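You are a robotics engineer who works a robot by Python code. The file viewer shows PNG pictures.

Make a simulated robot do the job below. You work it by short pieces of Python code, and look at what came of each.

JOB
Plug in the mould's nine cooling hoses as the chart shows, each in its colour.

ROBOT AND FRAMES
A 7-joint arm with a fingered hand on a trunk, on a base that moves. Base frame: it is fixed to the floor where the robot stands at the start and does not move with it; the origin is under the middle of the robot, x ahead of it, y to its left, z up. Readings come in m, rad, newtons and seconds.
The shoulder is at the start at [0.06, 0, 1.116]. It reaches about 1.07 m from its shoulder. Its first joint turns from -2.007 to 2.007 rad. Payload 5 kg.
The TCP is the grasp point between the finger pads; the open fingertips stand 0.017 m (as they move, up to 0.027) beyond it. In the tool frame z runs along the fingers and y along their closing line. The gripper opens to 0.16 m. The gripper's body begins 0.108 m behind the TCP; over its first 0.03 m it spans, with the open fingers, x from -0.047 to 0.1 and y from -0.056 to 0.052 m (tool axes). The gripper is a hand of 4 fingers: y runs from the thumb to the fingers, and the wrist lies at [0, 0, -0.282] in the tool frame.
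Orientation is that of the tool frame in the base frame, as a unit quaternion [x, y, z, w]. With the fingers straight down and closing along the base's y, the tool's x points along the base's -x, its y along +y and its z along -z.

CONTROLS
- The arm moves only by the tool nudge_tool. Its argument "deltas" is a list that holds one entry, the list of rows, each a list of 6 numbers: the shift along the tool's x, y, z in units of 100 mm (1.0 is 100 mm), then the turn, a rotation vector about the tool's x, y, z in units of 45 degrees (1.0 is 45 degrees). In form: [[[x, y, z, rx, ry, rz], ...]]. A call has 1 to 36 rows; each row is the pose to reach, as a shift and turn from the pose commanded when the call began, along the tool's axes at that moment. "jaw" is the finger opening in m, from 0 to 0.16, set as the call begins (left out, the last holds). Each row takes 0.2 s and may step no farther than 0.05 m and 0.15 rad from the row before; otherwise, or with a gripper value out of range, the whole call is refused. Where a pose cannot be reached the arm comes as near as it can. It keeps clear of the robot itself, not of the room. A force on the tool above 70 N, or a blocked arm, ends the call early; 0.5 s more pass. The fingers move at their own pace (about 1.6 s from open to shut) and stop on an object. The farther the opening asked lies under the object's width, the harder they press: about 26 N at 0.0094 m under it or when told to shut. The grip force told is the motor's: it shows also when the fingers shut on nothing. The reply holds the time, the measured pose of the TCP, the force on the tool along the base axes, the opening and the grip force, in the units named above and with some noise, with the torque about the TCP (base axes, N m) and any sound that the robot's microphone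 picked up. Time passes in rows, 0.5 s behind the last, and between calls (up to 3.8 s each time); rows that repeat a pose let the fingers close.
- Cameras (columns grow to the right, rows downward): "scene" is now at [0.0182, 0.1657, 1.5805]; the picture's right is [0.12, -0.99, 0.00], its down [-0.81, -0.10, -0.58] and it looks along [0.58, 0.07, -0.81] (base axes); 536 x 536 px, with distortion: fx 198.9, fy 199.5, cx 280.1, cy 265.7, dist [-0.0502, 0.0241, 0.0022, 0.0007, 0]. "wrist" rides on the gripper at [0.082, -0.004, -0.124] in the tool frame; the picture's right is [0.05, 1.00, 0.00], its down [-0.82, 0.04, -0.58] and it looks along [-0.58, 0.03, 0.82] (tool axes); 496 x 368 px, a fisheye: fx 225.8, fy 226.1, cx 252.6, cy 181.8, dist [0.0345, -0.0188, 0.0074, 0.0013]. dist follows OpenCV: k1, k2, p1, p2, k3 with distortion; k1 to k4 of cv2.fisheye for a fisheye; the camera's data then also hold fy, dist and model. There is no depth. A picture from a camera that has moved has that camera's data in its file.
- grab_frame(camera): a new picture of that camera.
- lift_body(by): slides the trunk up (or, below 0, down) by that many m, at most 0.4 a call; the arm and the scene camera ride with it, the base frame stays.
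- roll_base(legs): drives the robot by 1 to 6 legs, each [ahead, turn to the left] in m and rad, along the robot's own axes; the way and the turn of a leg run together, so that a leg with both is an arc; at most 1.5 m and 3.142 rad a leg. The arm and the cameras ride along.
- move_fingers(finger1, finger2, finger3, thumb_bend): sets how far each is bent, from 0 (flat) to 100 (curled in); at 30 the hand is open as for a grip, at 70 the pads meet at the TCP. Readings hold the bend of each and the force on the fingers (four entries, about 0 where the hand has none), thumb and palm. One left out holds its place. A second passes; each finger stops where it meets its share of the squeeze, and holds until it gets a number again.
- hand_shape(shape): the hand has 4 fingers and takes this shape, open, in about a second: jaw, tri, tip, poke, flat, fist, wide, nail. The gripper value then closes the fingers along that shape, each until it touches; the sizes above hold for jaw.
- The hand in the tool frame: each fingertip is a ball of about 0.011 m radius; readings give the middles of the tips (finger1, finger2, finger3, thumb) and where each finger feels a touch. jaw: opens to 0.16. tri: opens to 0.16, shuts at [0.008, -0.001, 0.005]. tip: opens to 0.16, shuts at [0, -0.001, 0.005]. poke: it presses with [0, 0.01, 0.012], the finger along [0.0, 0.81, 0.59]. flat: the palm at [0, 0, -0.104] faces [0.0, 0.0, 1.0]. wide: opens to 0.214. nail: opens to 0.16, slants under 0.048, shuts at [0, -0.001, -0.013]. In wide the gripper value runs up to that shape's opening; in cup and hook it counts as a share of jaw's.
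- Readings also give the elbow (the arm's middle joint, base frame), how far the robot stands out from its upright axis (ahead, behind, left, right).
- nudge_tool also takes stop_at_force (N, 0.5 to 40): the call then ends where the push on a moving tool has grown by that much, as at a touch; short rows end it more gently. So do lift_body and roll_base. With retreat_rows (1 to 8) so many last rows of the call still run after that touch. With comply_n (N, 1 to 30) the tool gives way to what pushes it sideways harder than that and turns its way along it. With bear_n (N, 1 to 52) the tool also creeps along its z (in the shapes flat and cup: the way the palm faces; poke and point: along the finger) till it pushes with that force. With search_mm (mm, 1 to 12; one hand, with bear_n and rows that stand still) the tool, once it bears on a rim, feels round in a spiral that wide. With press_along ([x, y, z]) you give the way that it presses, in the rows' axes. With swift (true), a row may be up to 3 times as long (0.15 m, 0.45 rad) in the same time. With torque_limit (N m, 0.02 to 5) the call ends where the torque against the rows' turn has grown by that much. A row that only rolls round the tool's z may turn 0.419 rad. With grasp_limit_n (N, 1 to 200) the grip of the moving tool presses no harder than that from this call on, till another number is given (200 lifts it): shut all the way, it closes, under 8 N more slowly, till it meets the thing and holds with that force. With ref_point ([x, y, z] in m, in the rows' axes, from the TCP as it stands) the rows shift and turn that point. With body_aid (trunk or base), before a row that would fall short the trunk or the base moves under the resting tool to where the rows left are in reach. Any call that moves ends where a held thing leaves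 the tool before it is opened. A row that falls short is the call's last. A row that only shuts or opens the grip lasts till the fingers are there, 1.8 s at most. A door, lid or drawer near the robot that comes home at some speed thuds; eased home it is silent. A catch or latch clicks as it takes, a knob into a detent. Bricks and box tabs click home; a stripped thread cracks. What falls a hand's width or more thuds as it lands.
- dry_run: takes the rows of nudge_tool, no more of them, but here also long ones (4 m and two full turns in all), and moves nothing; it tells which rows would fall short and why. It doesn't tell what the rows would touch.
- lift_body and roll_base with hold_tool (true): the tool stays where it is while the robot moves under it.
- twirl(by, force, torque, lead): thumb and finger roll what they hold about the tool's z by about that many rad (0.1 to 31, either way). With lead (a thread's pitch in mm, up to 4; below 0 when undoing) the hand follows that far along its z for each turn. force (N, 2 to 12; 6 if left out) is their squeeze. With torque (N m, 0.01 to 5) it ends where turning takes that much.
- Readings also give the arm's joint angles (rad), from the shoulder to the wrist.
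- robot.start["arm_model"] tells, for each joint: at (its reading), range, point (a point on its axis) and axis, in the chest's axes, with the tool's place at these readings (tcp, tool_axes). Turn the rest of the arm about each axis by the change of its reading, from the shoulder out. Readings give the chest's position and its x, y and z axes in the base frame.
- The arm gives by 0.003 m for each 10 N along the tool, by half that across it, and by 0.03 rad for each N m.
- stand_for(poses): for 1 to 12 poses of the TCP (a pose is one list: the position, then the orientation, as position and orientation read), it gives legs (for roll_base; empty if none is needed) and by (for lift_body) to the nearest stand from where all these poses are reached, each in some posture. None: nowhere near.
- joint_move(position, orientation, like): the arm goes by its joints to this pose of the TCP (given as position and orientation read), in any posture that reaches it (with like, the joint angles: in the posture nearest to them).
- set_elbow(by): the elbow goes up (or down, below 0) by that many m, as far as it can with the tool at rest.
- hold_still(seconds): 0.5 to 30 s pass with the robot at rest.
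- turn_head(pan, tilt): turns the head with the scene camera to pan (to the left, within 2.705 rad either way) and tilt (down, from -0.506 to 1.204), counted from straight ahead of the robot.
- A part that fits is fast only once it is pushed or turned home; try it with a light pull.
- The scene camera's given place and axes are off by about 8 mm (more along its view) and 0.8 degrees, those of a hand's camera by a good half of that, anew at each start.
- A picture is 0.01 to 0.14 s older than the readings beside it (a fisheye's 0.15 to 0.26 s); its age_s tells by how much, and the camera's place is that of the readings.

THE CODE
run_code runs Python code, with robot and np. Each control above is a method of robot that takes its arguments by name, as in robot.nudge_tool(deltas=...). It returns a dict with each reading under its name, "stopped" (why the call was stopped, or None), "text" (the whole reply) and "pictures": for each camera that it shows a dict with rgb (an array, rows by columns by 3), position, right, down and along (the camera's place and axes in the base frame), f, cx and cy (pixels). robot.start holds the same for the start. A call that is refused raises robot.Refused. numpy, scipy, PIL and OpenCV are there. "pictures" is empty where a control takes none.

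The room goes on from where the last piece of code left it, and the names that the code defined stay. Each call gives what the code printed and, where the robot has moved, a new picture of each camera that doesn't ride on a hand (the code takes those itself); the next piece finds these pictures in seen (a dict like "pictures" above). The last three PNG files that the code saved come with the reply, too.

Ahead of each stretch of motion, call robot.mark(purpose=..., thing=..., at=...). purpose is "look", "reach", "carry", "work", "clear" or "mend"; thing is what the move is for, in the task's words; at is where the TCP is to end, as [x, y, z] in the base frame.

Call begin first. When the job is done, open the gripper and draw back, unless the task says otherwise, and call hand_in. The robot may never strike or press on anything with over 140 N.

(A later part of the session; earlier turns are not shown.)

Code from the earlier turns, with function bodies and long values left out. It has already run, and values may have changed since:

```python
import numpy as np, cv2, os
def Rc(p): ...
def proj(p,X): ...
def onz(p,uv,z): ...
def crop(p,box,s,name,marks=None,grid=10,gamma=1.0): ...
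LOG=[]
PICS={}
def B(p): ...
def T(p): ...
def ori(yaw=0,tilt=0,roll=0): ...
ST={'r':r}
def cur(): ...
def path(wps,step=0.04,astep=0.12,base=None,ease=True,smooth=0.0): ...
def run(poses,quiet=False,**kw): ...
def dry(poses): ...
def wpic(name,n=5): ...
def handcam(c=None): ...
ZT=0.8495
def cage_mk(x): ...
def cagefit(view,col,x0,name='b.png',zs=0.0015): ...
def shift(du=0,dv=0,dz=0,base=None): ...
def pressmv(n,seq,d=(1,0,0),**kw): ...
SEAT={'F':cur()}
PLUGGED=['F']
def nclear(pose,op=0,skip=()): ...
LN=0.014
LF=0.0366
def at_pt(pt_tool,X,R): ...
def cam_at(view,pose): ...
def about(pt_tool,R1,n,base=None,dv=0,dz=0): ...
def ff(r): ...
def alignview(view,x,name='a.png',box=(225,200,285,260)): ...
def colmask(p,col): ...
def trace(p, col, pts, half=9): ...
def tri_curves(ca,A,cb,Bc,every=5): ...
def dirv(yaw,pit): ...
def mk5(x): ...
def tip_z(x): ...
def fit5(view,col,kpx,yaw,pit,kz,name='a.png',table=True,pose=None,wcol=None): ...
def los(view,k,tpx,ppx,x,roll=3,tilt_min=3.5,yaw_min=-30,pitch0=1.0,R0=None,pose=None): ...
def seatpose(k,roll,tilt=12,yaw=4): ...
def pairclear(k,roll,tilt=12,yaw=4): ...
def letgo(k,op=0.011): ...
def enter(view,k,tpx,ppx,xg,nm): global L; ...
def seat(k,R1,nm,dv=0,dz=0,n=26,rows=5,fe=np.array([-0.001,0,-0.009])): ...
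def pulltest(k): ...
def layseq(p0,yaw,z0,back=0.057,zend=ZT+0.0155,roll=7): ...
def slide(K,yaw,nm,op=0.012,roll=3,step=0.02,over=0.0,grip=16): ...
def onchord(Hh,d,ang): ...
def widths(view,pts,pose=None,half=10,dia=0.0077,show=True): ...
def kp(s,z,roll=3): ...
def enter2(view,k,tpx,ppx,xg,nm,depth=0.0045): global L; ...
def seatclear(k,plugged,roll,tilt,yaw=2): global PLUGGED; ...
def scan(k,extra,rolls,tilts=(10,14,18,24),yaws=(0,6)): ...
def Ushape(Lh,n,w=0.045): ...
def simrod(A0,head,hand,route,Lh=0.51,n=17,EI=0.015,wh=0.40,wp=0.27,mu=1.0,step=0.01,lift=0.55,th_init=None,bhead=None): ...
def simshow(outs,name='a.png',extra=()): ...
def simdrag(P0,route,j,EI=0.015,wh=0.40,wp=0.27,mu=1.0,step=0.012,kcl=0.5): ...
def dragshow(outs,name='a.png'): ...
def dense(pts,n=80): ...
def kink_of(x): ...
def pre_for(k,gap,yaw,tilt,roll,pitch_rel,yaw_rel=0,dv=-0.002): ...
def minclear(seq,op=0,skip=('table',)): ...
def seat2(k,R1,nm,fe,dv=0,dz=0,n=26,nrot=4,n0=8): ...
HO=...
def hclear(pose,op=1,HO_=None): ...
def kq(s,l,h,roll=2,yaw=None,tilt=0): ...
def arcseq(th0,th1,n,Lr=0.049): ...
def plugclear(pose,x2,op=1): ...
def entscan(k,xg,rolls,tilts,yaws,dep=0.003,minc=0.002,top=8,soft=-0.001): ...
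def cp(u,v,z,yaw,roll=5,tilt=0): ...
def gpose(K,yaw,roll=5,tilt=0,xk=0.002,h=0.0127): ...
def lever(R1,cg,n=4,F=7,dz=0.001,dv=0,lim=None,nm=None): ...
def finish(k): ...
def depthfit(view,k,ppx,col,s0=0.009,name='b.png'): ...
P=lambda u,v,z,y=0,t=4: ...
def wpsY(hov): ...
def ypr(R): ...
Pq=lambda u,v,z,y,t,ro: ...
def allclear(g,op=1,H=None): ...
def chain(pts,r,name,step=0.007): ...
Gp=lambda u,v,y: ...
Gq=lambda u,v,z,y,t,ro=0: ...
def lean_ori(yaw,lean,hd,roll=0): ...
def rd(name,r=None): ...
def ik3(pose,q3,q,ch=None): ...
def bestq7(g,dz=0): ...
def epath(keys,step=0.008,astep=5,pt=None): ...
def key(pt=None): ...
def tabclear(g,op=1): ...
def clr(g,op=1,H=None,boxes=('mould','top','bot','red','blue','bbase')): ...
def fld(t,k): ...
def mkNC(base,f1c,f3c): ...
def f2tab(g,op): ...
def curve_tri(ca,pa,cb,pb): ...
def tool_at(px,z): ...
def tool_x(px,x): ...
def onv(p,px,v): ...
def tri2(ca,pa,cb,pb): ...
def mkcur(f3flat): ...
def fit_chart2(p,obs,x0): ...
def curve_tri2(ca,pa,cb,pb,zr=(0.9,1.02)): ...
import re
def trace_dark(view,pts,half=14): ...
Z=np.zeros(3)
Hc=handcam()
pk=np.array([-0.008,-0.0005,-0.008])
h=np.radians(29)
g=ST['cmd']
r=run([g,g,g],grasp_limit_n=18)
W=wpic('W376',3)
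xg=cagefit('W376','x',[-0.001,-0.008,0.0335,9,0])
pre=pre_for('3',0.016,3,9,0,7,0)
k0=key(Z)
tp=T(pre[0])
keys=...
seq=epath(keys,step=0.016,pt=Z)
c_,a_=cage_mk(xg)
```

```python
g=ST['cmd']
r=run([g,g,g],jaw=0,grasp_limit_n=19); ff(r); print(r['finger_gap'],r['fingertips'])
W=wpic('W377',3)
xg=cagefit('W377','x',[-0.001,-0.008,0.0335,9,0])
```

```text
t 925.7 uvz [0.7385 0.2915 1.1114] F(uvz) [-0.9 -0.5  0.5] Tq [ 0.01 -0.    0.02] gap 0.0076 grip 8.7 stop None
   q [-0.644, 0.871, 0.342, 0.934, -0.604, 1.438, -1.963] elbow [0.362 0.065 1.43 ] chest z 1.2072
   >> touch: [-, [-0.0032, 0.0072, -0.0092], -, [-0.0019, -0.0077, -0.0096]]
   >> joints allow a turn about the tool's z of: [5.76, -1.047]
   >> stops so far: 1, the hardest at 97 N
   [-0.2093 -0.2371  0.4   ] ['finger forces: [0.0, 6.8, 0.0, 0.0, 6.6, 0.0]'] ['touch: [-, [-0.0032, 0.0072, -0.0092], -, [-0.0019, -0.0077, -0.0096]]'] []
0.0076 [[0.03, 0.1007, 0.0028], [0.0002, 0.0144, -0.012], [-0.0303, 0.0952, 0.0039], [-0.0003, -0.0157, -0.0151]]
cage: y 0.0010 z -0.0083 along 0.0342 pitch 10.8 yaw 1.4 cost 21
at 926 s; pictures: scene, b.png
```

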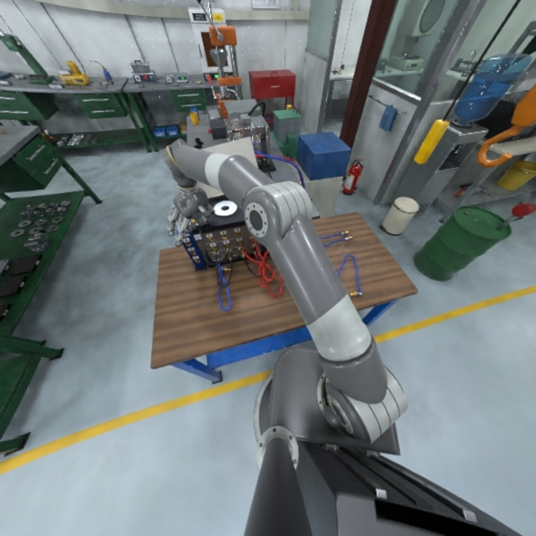

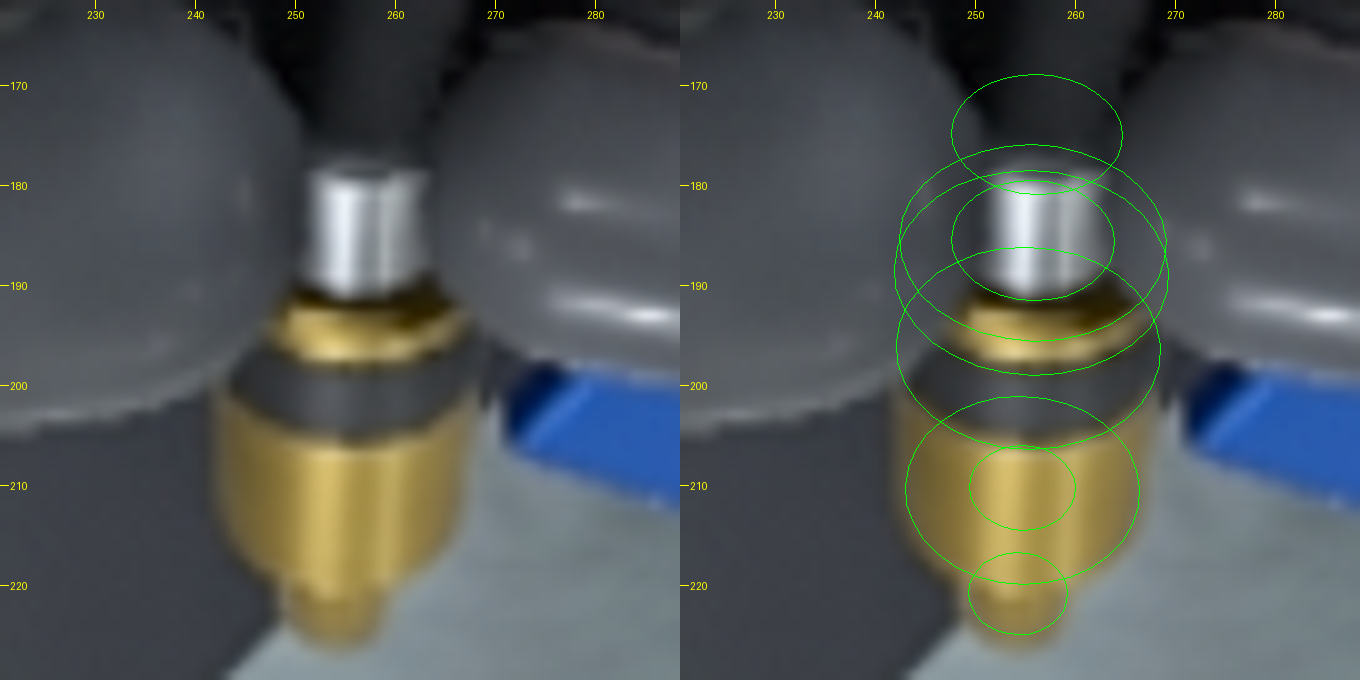

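```python
def gv(t,k):
    m=re.search(r'^'+k+r': (.*)$',t,re.M); return m.group(1) if m else None
prev=None; out=[]
for i,t in enumerate(LOG):
    try: gp_=float(gv(t,'finger_gap')); gf=float(gv(t,'grasp_force'))
    except: continue
    if prev is not None and prev[1]<1.5 and gf>3 and gp_>0.001 and gv(t,'shape')=='nail':
        s=[]
        for t2 in LOG[i:i+6]:
            try: s.append('%s/%s'%(gv(t2,'finger_gap'),gv(t2,'grasp_force')))
            except: pass
        out.append((gv(t,'time'),s,gv(t,'touch')))
    prev=(gp_,gf)
for o_ in out: print(o_)
```

```text
('144.6', ['0.0036/19.6', '0.0032/8.6', '0.0033/15.3', '0.0025/14.0', '0.0025/18.7', '0.0021/25.1'], '[[0.0301, 0.1081, 0.0071], [-0.0042, 0.0065, -0.0108], [-0.0308, 0.1073, 0.0064], [-0.0047, -0.0034, -0.0101]]')
('174.6', ['0.0017/4.2', '0.0023/6.2', '0.009/0.0', '0.0127/0.1', '0.0139/0.1', '0.0158/0.1'], None)
('202.6', ['0.0018/3.7', '0.002/4.3', '0.0019/5.2', '0.0025/4.7', '0.0055/0.1', '0.0013/20.2'], None)
('219.8', ['0.0013/20.2', '0.0127/0.2', '0.0001/20.0', '0.0236/0.1', '0.0181/0.0', '0.0027/4.3'], None)
('228.2', ['0.0027/4.3', '0.0016/7.5', '0.0019/10.2', '0.0155/0.1', '0.0149/0.0', '0.0045/9.1'], None)
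('238.8', ['0.0045/9.1', '0.0045/8.5', '0.0026/8.5', '0.0017/20.1', '0.0016/20.4', '0.0016/19.8'], '[-, [-0.0026, 0.0055, -0.0091], -, [-0.0009, -0.0057, -0.0098]]')
('261.7', ['0.0019/19.9', '0.0/16.8', '0.0182/0.1', '0.02/0.1', '0.0038/8.2', '0.0/11.9'], '[-, [-0.0041, 0.0043, -0.008], -, [-0.0035, -0.0066, -0.0086]]')
('270.9', ['0.0038/8.2', '0.0/11.9', '0.0/20.6', '0.0133/0.2', '0.0062/18.4', '0.0051/8.2'], '[-, [-0.0047, 0.0047, -0.0081], -, [-0.0038, -0.0051, -0.0063]]')
('283.7', ['0.0062/18.4', '0.0051/8.2', '0.0041/18.1', '0.0033/8.1', '0.0033/8.2', '0.0033/18.0'], '[[0.0275, 0.1028, 0.005], [-0.002, 0.006, -0.0118], [-0.0299, 0.1087, 0.005], [-0.0026, -0.0064, -0.0129]]')
('308.7', ['0.0063/12.6', '0.0013/8.5', '0.0/18.4', '0.0/17.6', '0.0/18.2', '0.0/24.9'], '[-, [-0.0044, 0.0035, -0.0094], -, [-0.002, -0.0107, -0.0068]]')
('340.1', ['0.0039/15.3', '0.0028/15.1', '0.0026/15.2', '0.0026/15.1', '0.0131/0.1', '0.0001/16.2'], '[-, -, -, [0.0008, -0.0165, -0.0029]]')
('420.0', ['0.0025/12.3', '0.0025/12.3', '0.0025/12.1', '0.0019/5.3', '0.0015/5.1', '0.0018/5.1'], '[-, [-0.0006, 0.0028, -0.0088], -, [-0.0012, -0.0091, -0.0099]]')
('458.2', ['0.0063/7.9', '0.0037/12.6', '0.0037/11.8', '0.0037/11.4', '0.0024/24.8', '0.0027/25.2'], '[-, [-0.0035, 0.0085, -0.0105], -, [-0.0008, -0.0041, -0.0092]]')
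('477.1', ['0.0131/8.8', '0.0105/8.0', '0.0175/0.1', '0.0177/0.0', '0.1364/0.2', '0.1365/0.6'], '[-, [-0.0009, 0.0067, -0.0112], -, [0.0004, -0.0093, -0.0118]]')
('486.4', ['0.0035/18.6', '0.0022/5.2', '0.0016/4.9', '0.0016/4.9', '0.0009/11.9', '0.0008/11.9'], '[[0.0323, 0.1087, 0.0059], [0.0004, 0.0047, -0.0103], -, [-0.0002, -0.0074, -0.009]]')
('526.5', ['0.005/18.2', '0.0042/5.9', '0.0033/12.1', '0.0033/12.2', '0.0033/12.0', '0.0025/9.0'], '[-, [-0.0007, 0.0073, -0.0101], -, [-0.0006, -0.0057, -0.0103]]')
('582.5', ['0.0049/18.0', '0.0044/14.4', '0.0038/14.0', '0.0039/13.9', '0.0038/13.6', '0.0003/21.8'], '[[0.0321, 0.1085, 0.0056], [-0.0008, 0.004, -0.0093], -, [-0.0023, -0.0074, -0.0067]]')
('607.4', ['0.0067/8.4', '0.0055/6.1', '0.0035/14.1', '0.0009/13.3', '0.0009/13.9', '0.0008/14.7'], '[-, [-0.0019, 0.0037, -0.0103], -, [-0.0012, -0.0076, -0.0092]]')
('641.5', ['0.0037/13.8', '0.0027/14.4', '0.0028/13.8', '0.0028/13.7', '0.0012/14.3', '0.0012/13.7'], '[-, [-0.0053, 0.0052, -0.0019], -, [-0.0031, -0.0068, -0.0024]]')
('671.2', ['0.0124/5.1', '0.007/16.5', '0.0043/6.5', '0.0045/6.7', '0.0045/12.9', '0.0042/9.1'], '[-, [-0.0035, 0.008, -0.0115], -, [0.0001, -0.0147, -0.0073]]')
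('698.9', ['0.0054/5.6', '0.0001/13.7', '0.0148/0.0', '0.1282/0.0', '0.1384/4.5', '0.1384/0.1'], '[-, [0.0006, 0.0055, -0.0069], -, -]')
('921.6', ['0.0058/18.4', '0.0107/0.0', '0.0076/7.9', '0.0076/8.1', '0.0076/8.7'], '[-, [-0.0021, 0.0062, -0.0101], -, [-0.0011, -0.0067, -0.0092]]')
('924.3', ['0.0076/7.9', '0.0076/8.1', '0.0076/8.7'], '[-, [-0.004, 0.0059, -0.0076], -, [-0.0018, -0.0082, -0.01]]')
at 926 s; pictures: none, as the robot has not moved
```

```python
pre=pre_for('3',0.016,3,10,0,9,0); tp=T(pre[0])
robot.mark(purpose='carry',thing='black hose from port 6, its free plug to port 3',at=[float(x) for x in pre[0]])
k0=key(Z)
keys=[k0,[0.735,0.289,1.125,26,9,4.5],[0.675,0.255,1.127,15,9,3],[0.652,0.20,1.085,7,10,1],[0.655,0.152,1.04,3,10,0],[tp[0],tp[1],tp[2],3,10,0]]
seq=epath(keys,step=0.016,pt=Z)
r=run(seq,jaw=0,grasp_limit_n=14,stop_at_force=8); ff(r); print(r['fingertips'])
W=wpic('W378',3)
xg=cagefit('W378','x',[0,-0.008,0.034,10,0])
crop(W,(190,150,320,280),7,'a.png',grid=10,gamma=0.6)
```

```text
t 935.7 uvz [0.6674 0.1413 1.026 ] F(uvz) [-0.9  0.2 -1.2] Tq [0.   0.   0.01] gap 0.0059 grip 6.3 stop None
   q [-0.532, 0.595, 0.202, 1.632, -0.456, 0.89, -1.417] elbow [0.299 0.016 1.508] chest z 1.2071
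   >> touch: [-, [-0.0012, 0.0061, -0.0089], -, [-0.003, -0.0069, -0.0116]]
   >> joints allow a turn about the tool's z of: [5.934, -1.92]
   >> stops so far: 1, the hardest at 97 N
   [-0.9066  0.1676 -1.2   ] ['finger forces: [0.0, 5.0, 0.0, 0.1, 4.7, 0.0]'] ['touch: [-, [-0.0012, 0.0061, -0.0089], -, [-0.003, -0.0069, -0.0116]]'] []
[[0.0304, 0.0995, 0.0031], [-0.0004, 0.0123, -0.0123], [-0.0291, 0.0952, 0.0051], [-0.0008, -0.0161, -0.0136]]
cage: y 0.0007 z -0.0067 along 0.0342 pitch 4.7 yaw 0.5 cost 102
at 936 s; pictures: scene, b.png, a.png
```

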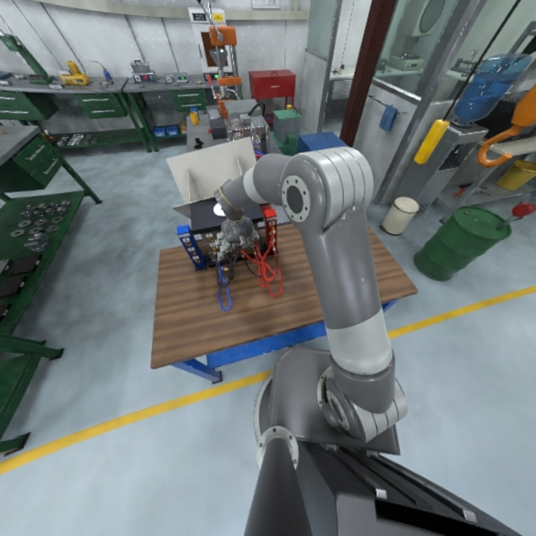

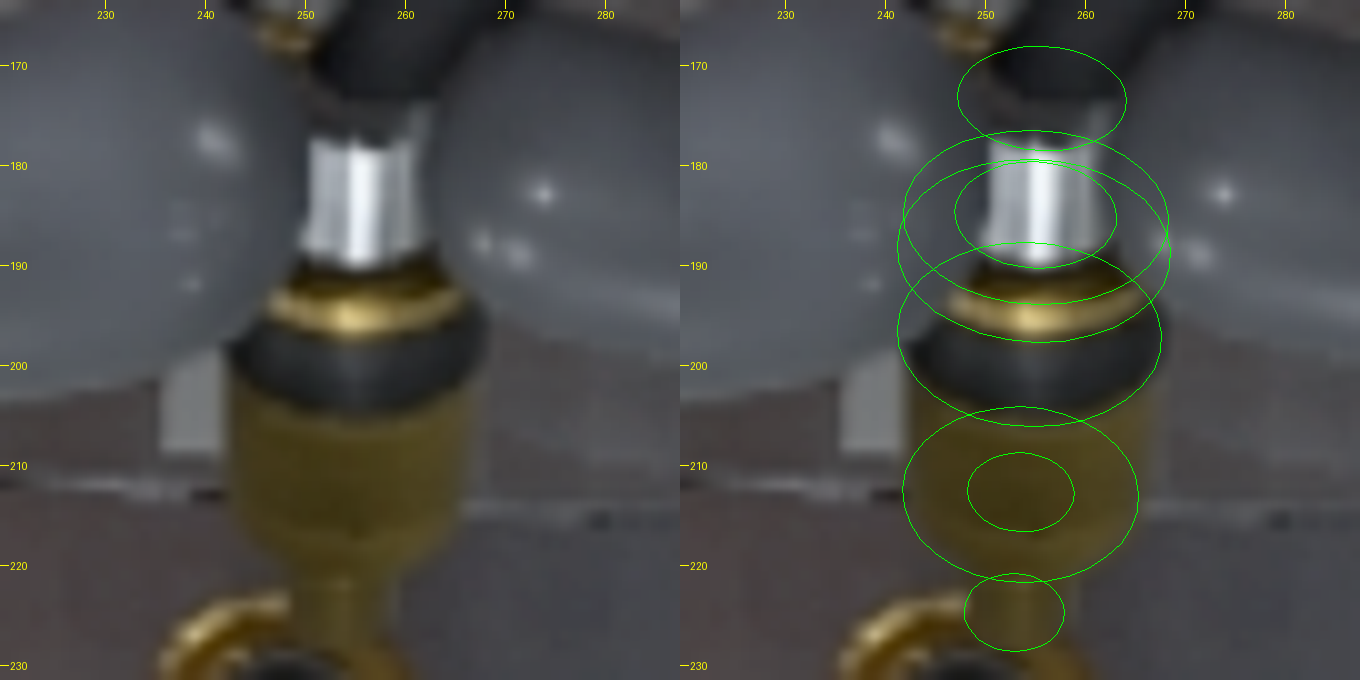

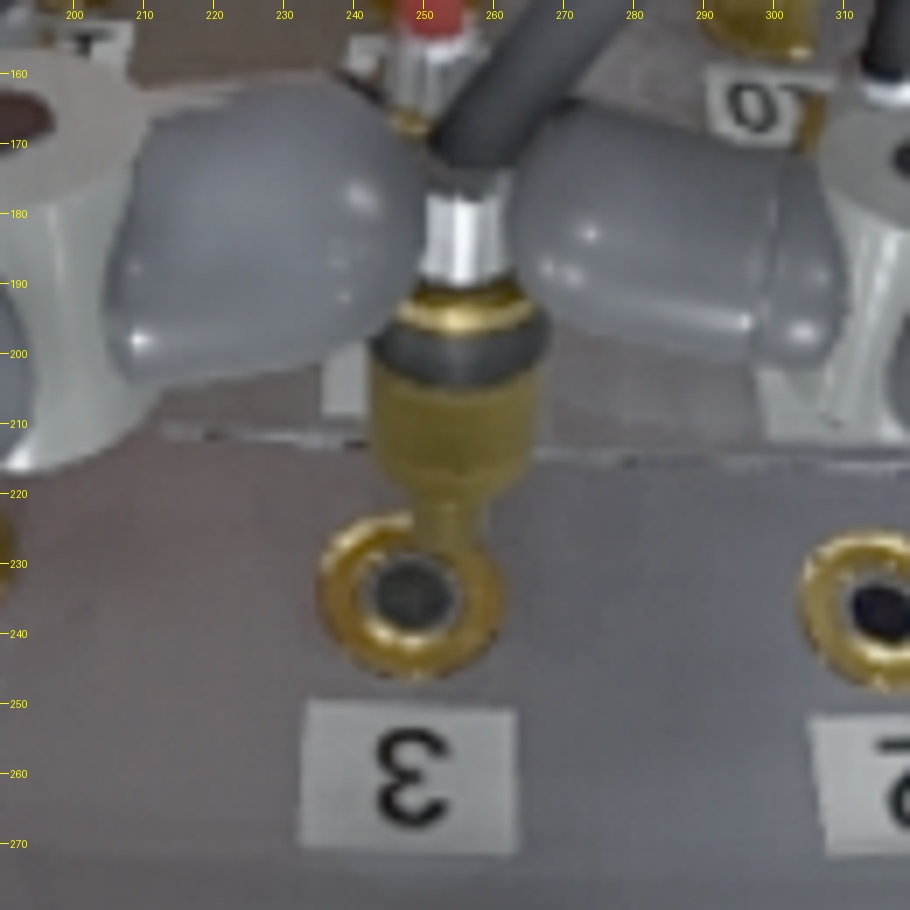

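```python
xg=np.array([0.0007,-0.0075,0.034,5.5,0.5])
L=los('W378','3',(253.5,224.3),(248.2,234.3),xg,R0=ori(2,8.5,0))
g=L['at'](-0.005); print(T(g[0]),clr(g,0,{'4':HO['4']}), clr(L['at'](0.0006,0.012),0,{'4':HO['4']}))
robot.mark(purpose='work',thing='plug the black hose into port 3',at=[float(x) for x in L['at'](0.0006,0.014)[0]])
r=run(path([g],step=0.006,astep=0.03),stop_at_force=6); ff(r)
W=wpic('W379',3)
crop(W,(228,195,278,250),15,'a.png',grid=2,gamma=0.5)
```

```text
port [0.733  0.1423 1.0341] tip now [0.7131 0.1449 1.0369] ray [ 0.81  0.07 -0.58]
[0.6814 0.1387 1.0279] ([('plug4', (0.0102, 'th1')), ('top', (0.0114, 'f32'))], {'4': (0.0062, 'th1')}, 0.164) ([('top', (-0.0061, 'f32')), ('mould', (-0.0007, 'f30'))], {'4': (0.0011, 'th1')}, 0.16)
t 936.9 uvz [0.6802 0.1389 1.0274] F(uvz) [-0.3  0.5  0.3] Tq [ 0.01  0.02 -0.02] gap 0.0059 grip 6.3 stop None
   q [-0.534, 0.637, 0.197, 1.545, -0.473, 0.974, -1.45] elbow [0.316 0.018 1.497] chest z 1.2071
   >> touch: [-, [-0.0022, 0.0066, -0.0086], -, [-0.0033, -0.0072, -0.0091]]
   >> joints allow a turn about the tool's z of: [5.934, -1.745]
   >> stops so far: 1, the hardest at 97 N
   [-0.343   0.4715  0.3   ] ['finger forces: [0.0, 5.1, 0.0, 0.0, 4.7, 0.0]'] ['touch: [-, [-0.0022, 0.0066, -0.0086], -, [-0.0033, -0.0072, -0.0091]]'] []
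at 937 s; pictures: scene, a.png
```

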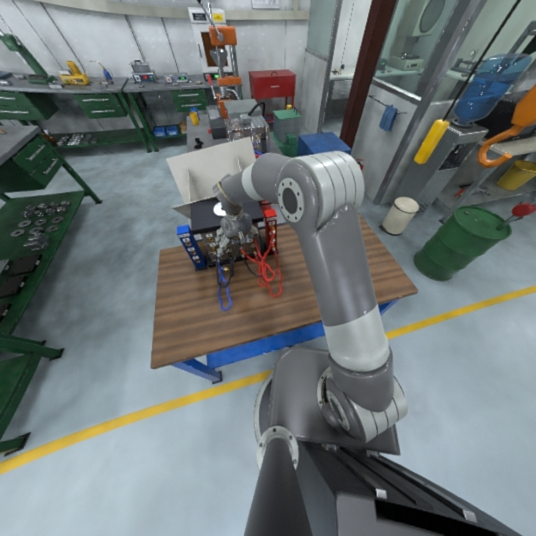

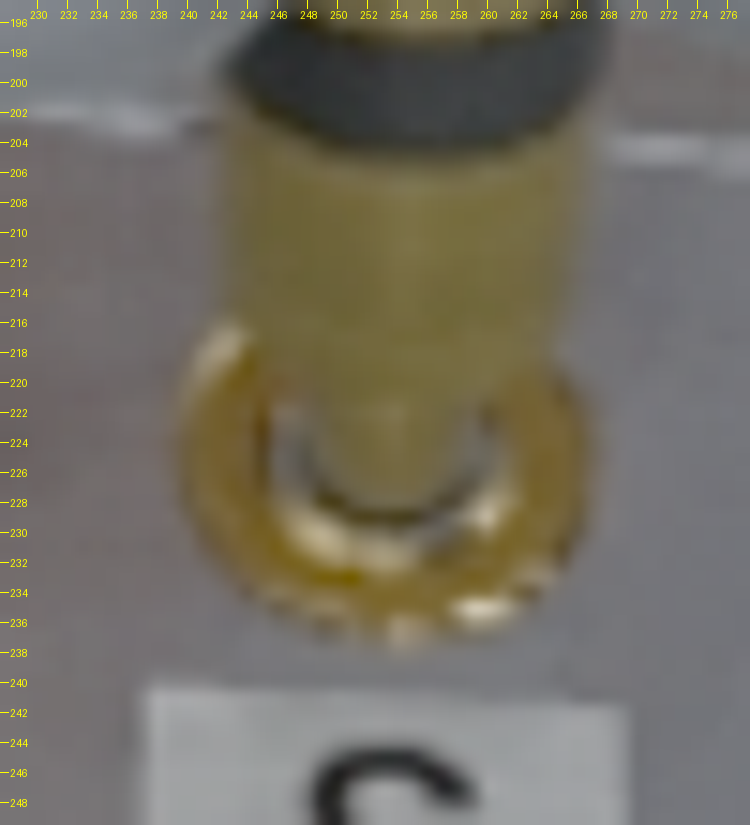

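```python
e=enter2('W379','3',(253.6,224.0),(253.4,224.8),xg,'W380',0.004)
```

```text
port [0.733  0.1422 1.0346] tip now [0.7278 0.142  1.0375] ray [ 0.81  0.07 -0.58]
{'hose4': (0.0014, 'th1'), 'top': (0.0016, 'f32'), 'plug4': (0.0031, 'th1'), 'mould': (0.0072, 'f30')}
t 938.4 uvz [0.6895 0.1402 1.0239] F(uvz) [-2.4  0.9  0. ] Tq [ 0.03 -0.02  0.  ] gap 0.0059 grip 10.9 stop None
   q [-0.532, 0.665, 0.195, 1.51, -0.478, 0.986, -1.459] elbow [0.32  0.02  1.487] chest z 1.2071
   >> touch: [-, [-0.0026, 0.0058, -0.0054], -, [-0.0037, -0.0071, -0.0089]]
   >> joints allow a turn about the tool's z of: [5.934, -1.745]
   >> stops so far: 1, the hardest at 97 N
   [-2.4324  0.9239  0.    ] ['finger forces: [0.0, 8.2, 0.0, 0.0, 5.7, 0.0]'] ['touch: [-, [-0.0026, 0.0058, -0.0054], -, [-0.0037, -0.0071, -0.0089]]'] []
tip [ 0.003   0.0013 -0.0011]
at 938 s; pictures: scene, a.png
```

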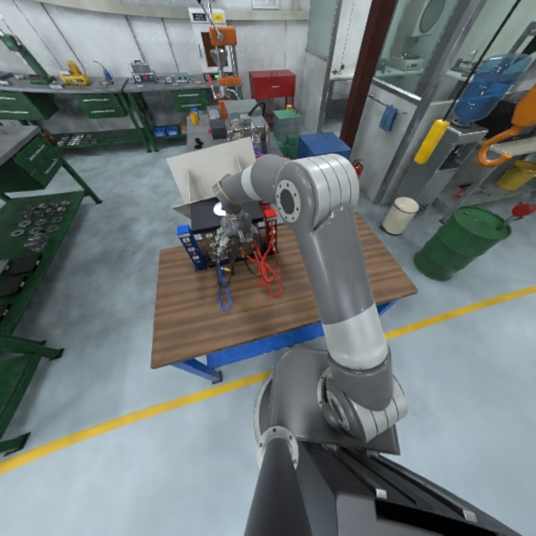

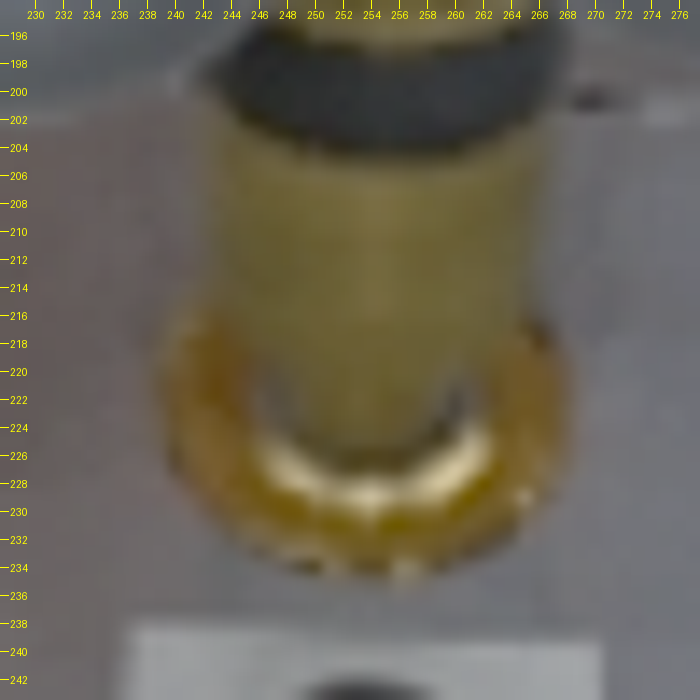

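```python
fe=np.array([-0.002,0,-0.0075]); Xf=T(cur()[0]+cur()[1]@fe); print(Xf, {k:(T(SEAT[k][0]).round(4).tolist(),ypr(SEAT[k][1]).tolist()) for k in ('4','6','7','5') if k in SEAT})
for o_ in ((2,8.5,0),(4,10,0),(5,11,0),(7,12,0),(5,12,-3),(3,13,-2),(3,15,-2)):
    g=at_pt(fe,np.array([0.7005,0.142,1.0345]),ori(*o_)); print(o_,nclear(g,0))
```

```text
[0.6904 0.1403 1.0316] {'4': ([0.6962, 0.0843, 1.0327], [4.9, 10.2, 3.1]), '6': ([0.7017, 0.2001, 0.9666], [4.3, 11.1, -0.2]), '7': ([0.6977, 0.1401, 0.9709], [2.9, 10.0, -28.0]), '5': ([0.6982, 0.2652, 0.969], [2.4, 12.1, 2.9])}
(2, 8.5, 0) {'top': (-0.0069, 'f32'), 'mould': (-0.0014, 'f30'), 'plug4': (0.0037, 'th1'), 'hose4': (0.0056, 'th1')}
(4, 10, 0) {'top': (-0.0029, 'f32'), 'mould': (0.0023, 'f30'), 'plug4': (0.0035, 'th1'), 'hose4': (0.0057, 'th1')}
(5, 11, 0) {'top': (-0.0007, 'f32'), 'plug4': (0.0033, 'th1'), 'mould': (0.0042, 'f30'), 'hose4': (0.0057, 'th1')}
(7, 12, 0) {'top': (0.0028, 'f32'), 'plug4': (0.0032, 'th1'), 'hose4': (0.006, 'th1'), 'mould': (0.008, 'f30')}
(5, 12, -3) {'top': (0.0005, 'f32'), 'mould': (0.0042, 'f30'), 'plug4': (0.0049, 'th1'), 'hose4': (0.0075, 'th1')}
(3, 13, -2) {'top': (-0.0014, 'f32'), 'mould': (0.0004, 'f30'), 'plug4': (0.0046, 'th1'), 'hose4': (0.0065, 'th1')}
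(3, 15, -2) {'mould': (0.0004, 'f30'), 'top': (0.0005, 'f32'), 'plug4': (0.0045, 'th1'), 'hose4': (0.0063, 'th1')}
at 938 s; pictures: none, as the robot has not moved
```

```python
seq=about(fe,ori(6.5,11.5,0),4,dv=0.0012,dz=0.003)
r=pressmv(6,seq); ff(r); print(T(cur()[0]+cur()[1]@fe))
W=wpic('W381',3)
crop(W,(225,165,285,245),10,'a.png',grid=5,gamma=0.5)
```

```text
(ended 0.0016 m, 0.011 rad off the last row)
t 939.4 uvz [0.6907 0.1392 1.0267] F(uvz) [-3.3 -1.9 -3.1] Tq [ 0.01  0.02 -0.13] gap 0.0043 grip 14.4 stop None
   q [-0.515, 0.639, 0.215, 1.559, -0.475, 0.906, -1.489] elbow [0.317 0.012 1.496] chest z 1.2071
   >> touch: [-, [-0.0009, 0.0047, -0.0083], -, [-0.0068, -0.0085, -0.0046]]
   >> joints allow a turn about the tool's z of: [5.934, -1.745]
   >> stops so far: 1, the hardest at 97 N
   [-3.2894 -1.8628 -3.1   ] ['finger forces: [0.0, 11.9, 0.0, 0.1, 16.4, 0.1]'] ['touch: [-, [-0.0009, 0.0047, -0.0083], -, [-0.0068, -0.0085, -0.0046]]'] []
[0.6912 0.1393 1.0344]
at 940 s; pictures: scene, a.png
```

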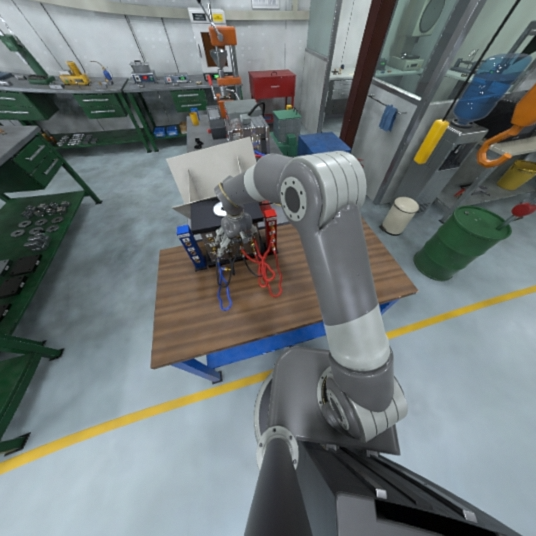

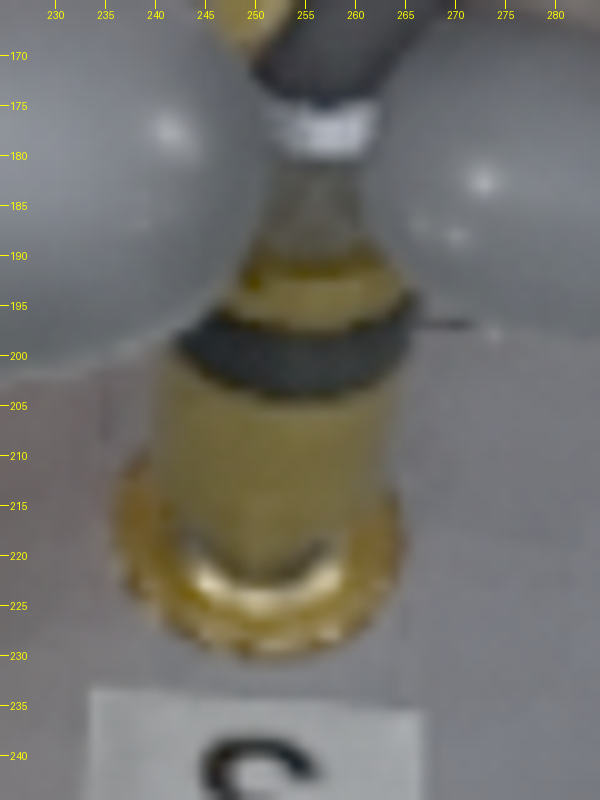

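```python
seq=[shift(0,0.0005*i,-0.0002*i) for i in (1,2,3)]+[shift(0,0.0015,-0.0006)]
r=pressmv(12,seq,grasp_limit_n=25); ff(r); print(T(cur()[0]+cur()[1]@fe))
W=wpic('W382',3)
crop(W,(225,165,285,245),10,'a.png',grid=5,gamma=0.5)
```

```text
(ended 0.0035 m, 0.005 rad off the last row)
t 940.7 uvz [0.6941 0.1408 1.0254] F(uvz) [-9.7 -5.  -2.3] Tq [ 0.11  0.05 -0.24] gap 0.0031 grip 24.7 stop None
   q [-0.518, 0.649, 0.213, 1.543, -0.476, 0.915, -1.487] elbow [0.319 0.015 1.492] chest z 1.2093
   >> touch: [-, [0.0, 0.0038, -0.0084], -, [-0.0059, -0.0079, -0.0058]]
   >> joints allow a turn about the tool's z of: [5.934, -1.745]
   >> stops so far: 1, the hardest at 97 N
   [-9.7257 -4.9971 -2.3   ] ['finger forces: [0.0, 19.4, 0.0, 0.0, 28.0, 0.0]'] ['touch: [-, [0.0, 0.0038, -0.0084], -, [-0.0059, -0.0079, -0.0058]]'] []
[0.6946 0.1409 1.0331]
at 941 s; pictures: scene, a.png
```

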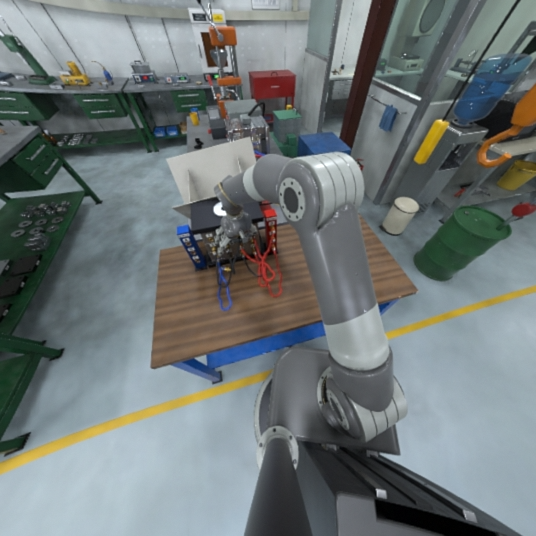

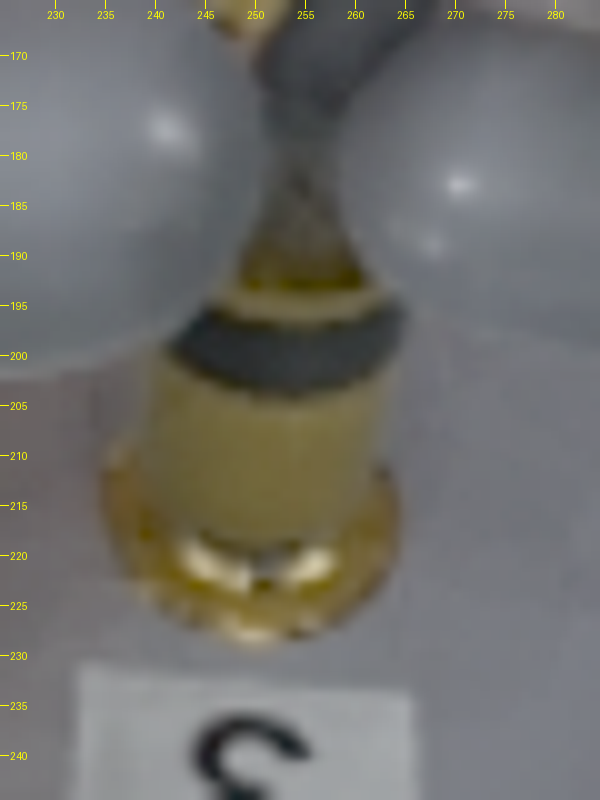

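```python
seq=about(fe,ori(5.3,11.5,0),2,dv=-0.0006,dz=-0.0003); seq+= [seq[-1]]*4
r=pressmv(26,seq); ff(r); print(T(cur()[0]+cur()[1]@fe))
W=wpic('W383',3)
crop(W,(225,165,285,245),10,'a.png',grid=5,gamma=0.5)
```

```text
(ended 0.0061 m, 0.009 rad off the last row)
t 942.0 uvz [0.6998 0.1426 1.0252] F(uvz) [-18.5  -2.8  -1.7] Tq [ 0.12 -0.07 -0.19] gap 0.0033 grip 25.4 stop None
   q [-0.51, 0.661, 0.216, 1.527, -0.468, 0.906, -1.487] elbow [0.325 0.015 1.491] chest z 1.2079
   >> touch: [-, [-0.0014, 0.0043, -0.0082], [-0.0426, 0.0711, -0.0559], [-0.0055, -0.0078, -0.006]]
   >> joints allow a turn about the tool's z of: [5.76, -1.745]
   >> heard: snap
   >> stops so far: 1, the hardest at 97 N
   [-20.3791  -3.7341  -1.9   ] ['finger forces: [0.0, 26.8, 0.7, 0.0, 28.9, 0.1]'] ['touch: [-, [-0.0014, 0.0043, -0.0082], [-0.0426, 0.0711, -0.0559], [-0.0055, -0.0078, -0.006]]'] ['heard: snap']
[0.7002 0.1426 1.0329]
at 942 s; pictures: scene, a.png
```

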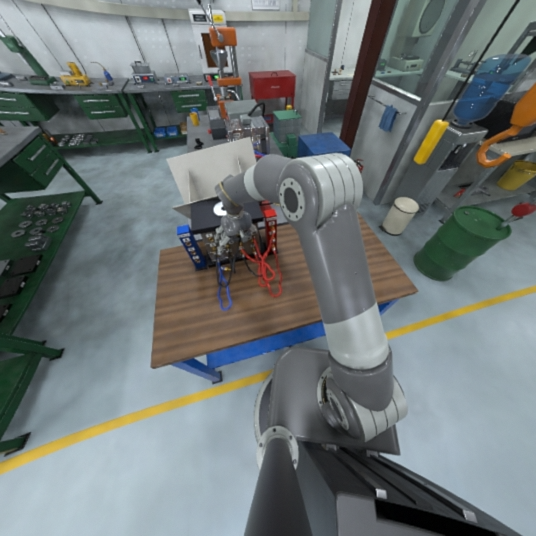

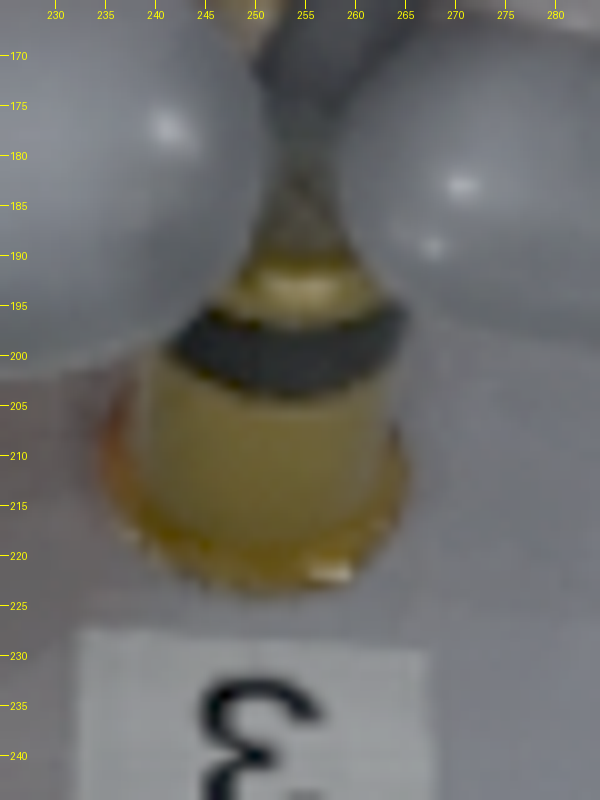

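```python
ok=finish('3'); print(ok,PLUGGED)
W=wpic('W384',2)
crop(W,(100,0,420,300),3,'a.png',grid=20,gamma=0.6)
```

```text
[ 2.7423  0.5741 -0.1   ] ['finger forces: [0.0, 10.4, 0.0, 0.1, 13.9, 0.0]'] ['touch: [-, [0.0, 0.0052, -0.0086], -, [-0.0064, -0.0078, -0.0066]]'] []
pull 2.7 N, hand moved [ 0.0005 -0.0021  0.0017]
t 944.2 uvz [0.6854 0.1402 1.0268] F(uvz) [2.5 2.  2.1] Tq [0.02 0.05 0.01] gap 0.0031 grip 1.7 stop None
   q [-0.506, 0.614, 0.222, 1.604, -0.461, 0.857, -1.464] elbow [0.31  0.01  1.502] chest z 1.2084
   >> joints allow a turn about the tool's z of: [5.934, -1.745]
   >> stops so far: 1, the hardest at 97 N
   [2.4748 1.9913 2.1   ] ['finger forces: [0.0, 0.0, 0.0, 0.0, 0.0, 0.0]'] [] []
True ['F', '12', '11', '8', '9', '10', '5', 'E', '4', '7', 'D', '6', '3']
at 944 s; pictures: scene, a.png
```

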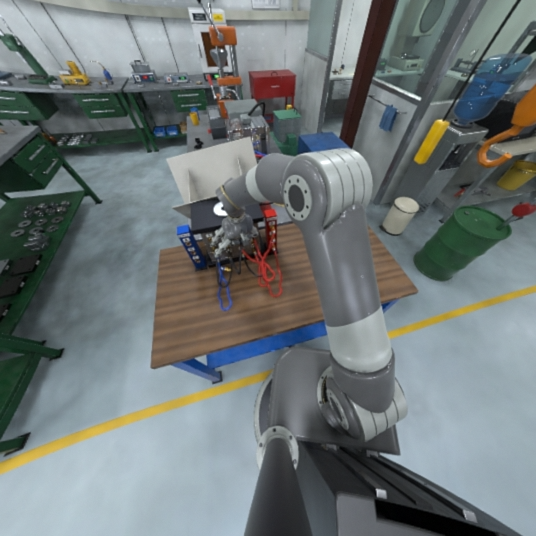

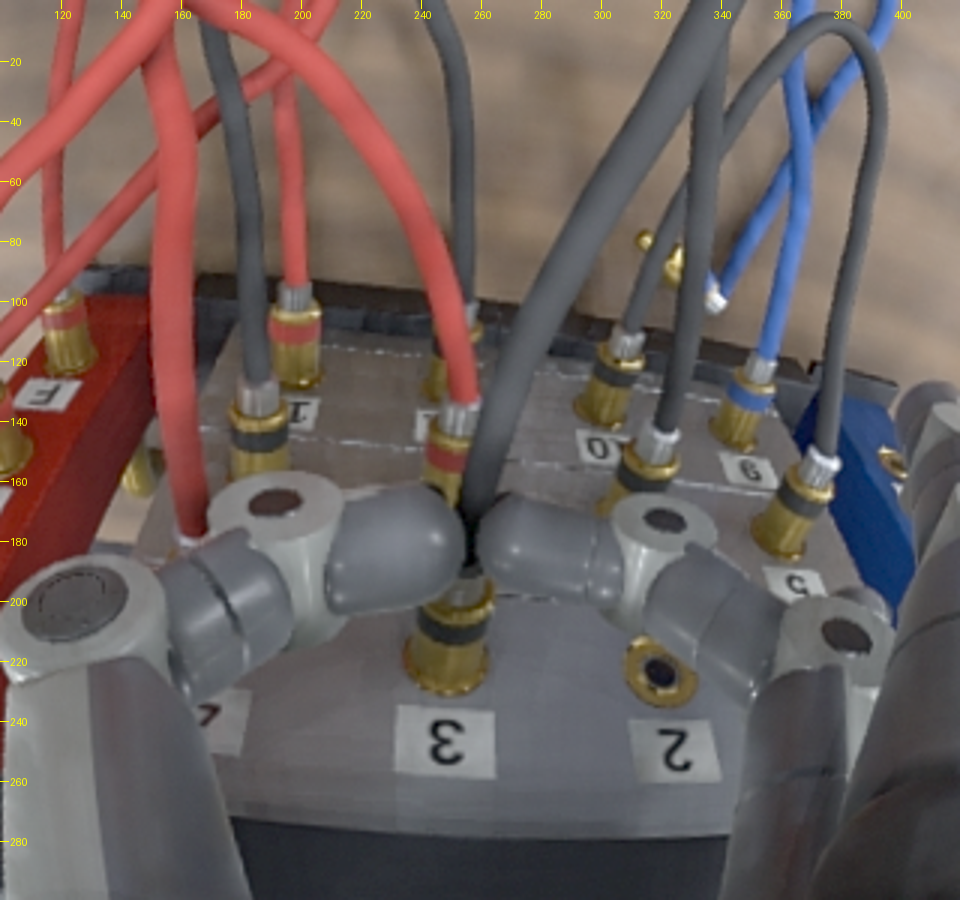

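```python
ST['cmd']=cur(); k0=key(Z)
robot.mark(purpose='clear',thing='plug in port 3',at=[float(x) for x in B(np.array([0.66,0.15,1.075]))])
g=ST['cmd']
r=run([shift(-0.002,0,0),shift(-0.005,0,0.001)],jaw=0.016,grasp_limit_n=18); ff(r)
k0=key(Z)
robot.mark(purpose='reach',thing='blue hose from port 9, its loose leg',at=[float(x) for x in B(np.array([0.53,0.28,0.86]))])
keys=[k0,[0.672,0.143,1.05,5,11,0],[0.63,0.18,1.075,3,9,2],[0.55,0.27,1.03,0,5,4],[0.50,0.30,0.98,0,0,5]]
seq=epath(keys,step=0.025,pt=Z); print(len(seq),dry(seq)['text'][:30])
r=run(seq,stop_at_force=8) if False else run(seq[:4],stop_at_force=8); ff(r)
if not r['stopped']:
    r=run(seq[4:]); ff(r)
W=wpic('W385',3)
crop(W,(0,0,496,368),2,'a.png',grid=20,gamma=0.7)
```

```text
t 945.1 uvz [0.6777 0.1392 1.024 ] F(uvz) [ 1.  -0.3  1.5] Tq [-0.01  0.03 -0.03] gap 0.0162 grip 0.0 stop None
   q [-0.506, 0.602, 0.223, 1.627, -0.459, 0.846, -1.456] elbow [0.304 0.012 1.504] chest z 1.2084
   >> joints allow a turn about the tool's z of: [5.934, -1.745]
   >> stops so far: 1, the hardest at 97 N
   [ 0.9596 -0.2987  1.5   ] ['finger forces: [0.0, 0.0, 0.0, 0.1, 0.0, 0.0]'] [] []
14 every row is in reach
fingerti
t 948.7 uvz [0.6346 0.1752 1.0673] F(uvz) [-0.4  0.5  0.8] Tq [-0.   -0.01 -0.01] gap 0.017 grip 0.1 stop None
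   q [-0.553, 0.504, 0.246, 1.662, -0.452, 0.979, -1.412] elbow [0.275 0.015 1.53 ] chest z 1.2084
   >> joints allow a turn about the tool's z of: [6.283, -1.92]
   >> stops so far: 1, the hardest at 97 N
   [-0.4351  0.5106  0.8   ] ['finger forces: [0.0, 0.0, 0.1, 0.0, 0.1, 0.0]'] [] []
t 951.1 uvz [0.4976 0.2986 0.9773] F(uvz) [ 0.9  0.4 -0.4] Tq [ 0.01  0.04 -0.01] gap 0.017 grip 0.1 stop None
   q [-0.74, 0.572, 0.318, 1.833, -0.37, 0.838, -1.075] elbow [0.28  0.07  1.511] chest z 1.2084
   >> joints allow a turn about the tool's z of: [5.236, -2.269]
   >> stops so far: 1, the hardest at 97 N
   [ 0.9179  0.3708 -0.4   ] ['finger forces: [0.1, 0.1, 0.0, 0.0, 0.0, 0.1]'] [] []
at 951 s; pictures: scene, a.png
```

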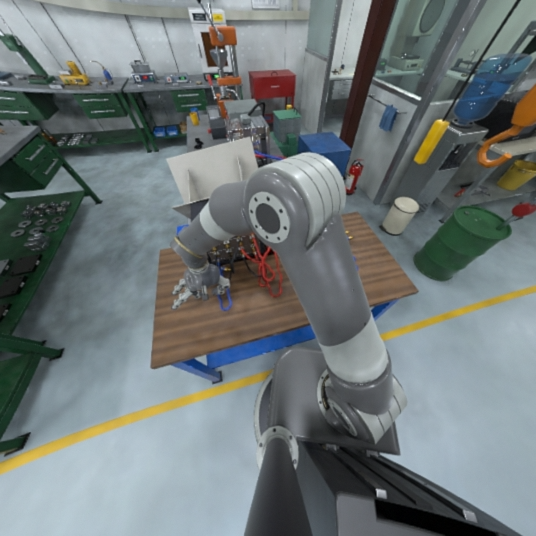

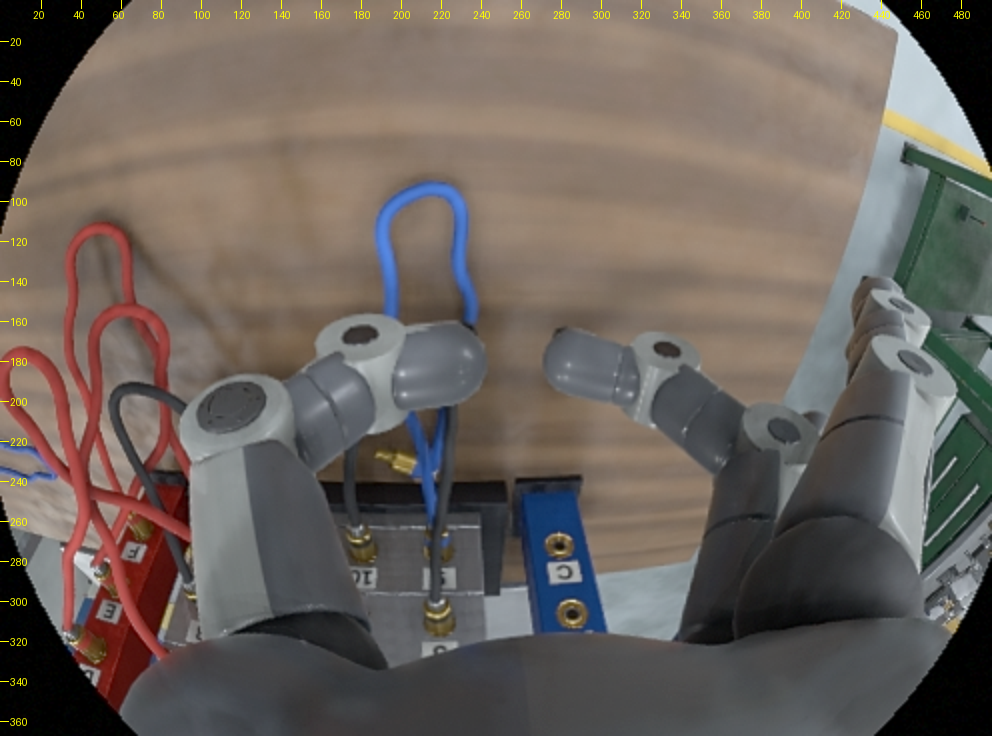

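```python
c=cam_at('W385',W['tool'])
for nm,pts in (('free',[(218,236),(219,222),(222,205),(235,160),(232,145),(228,130),(230,110),(226,97),(215,93)]),('fixed',[(203,97),(192,107),(190,120),(194,140),(195,155),(205,208),(211,225)]),('plug',[(210,234),(200,231),(188,227)])):
    print(nm,[T(onz(c,np.array(p,float),ZT+0.004)).round(3)[:2].tolist() for p in pts])
crop(W,(160,70,280,290),4.4,'a.png',grid=10,gamma=0.7)
crop(PICS['S364'],(190,240,260,315),12,'b.png',grid=10,gamma=0.8)
```

```text
free [[0.704, 0.261], [0.67, 0.264], [0.635, 0.27], [0.561, 0.289], [0.54, 0.285], [0.52, 0.281], [0.495, 0.283], [0.48, 0.278], [0.476, 0.266]]
fixed [[0.48, 0.253], [0.491, 0.24], [0.507, 0.237], [0.532, 0.239], [0.553, 0.239], [0.641, 0.245], [0.677, 0.251]]
plug [[0.698, 0.248], [0.691, 0.232], [0.681, 0.214]]
at 951 s; pictures: a.png, b.png
```

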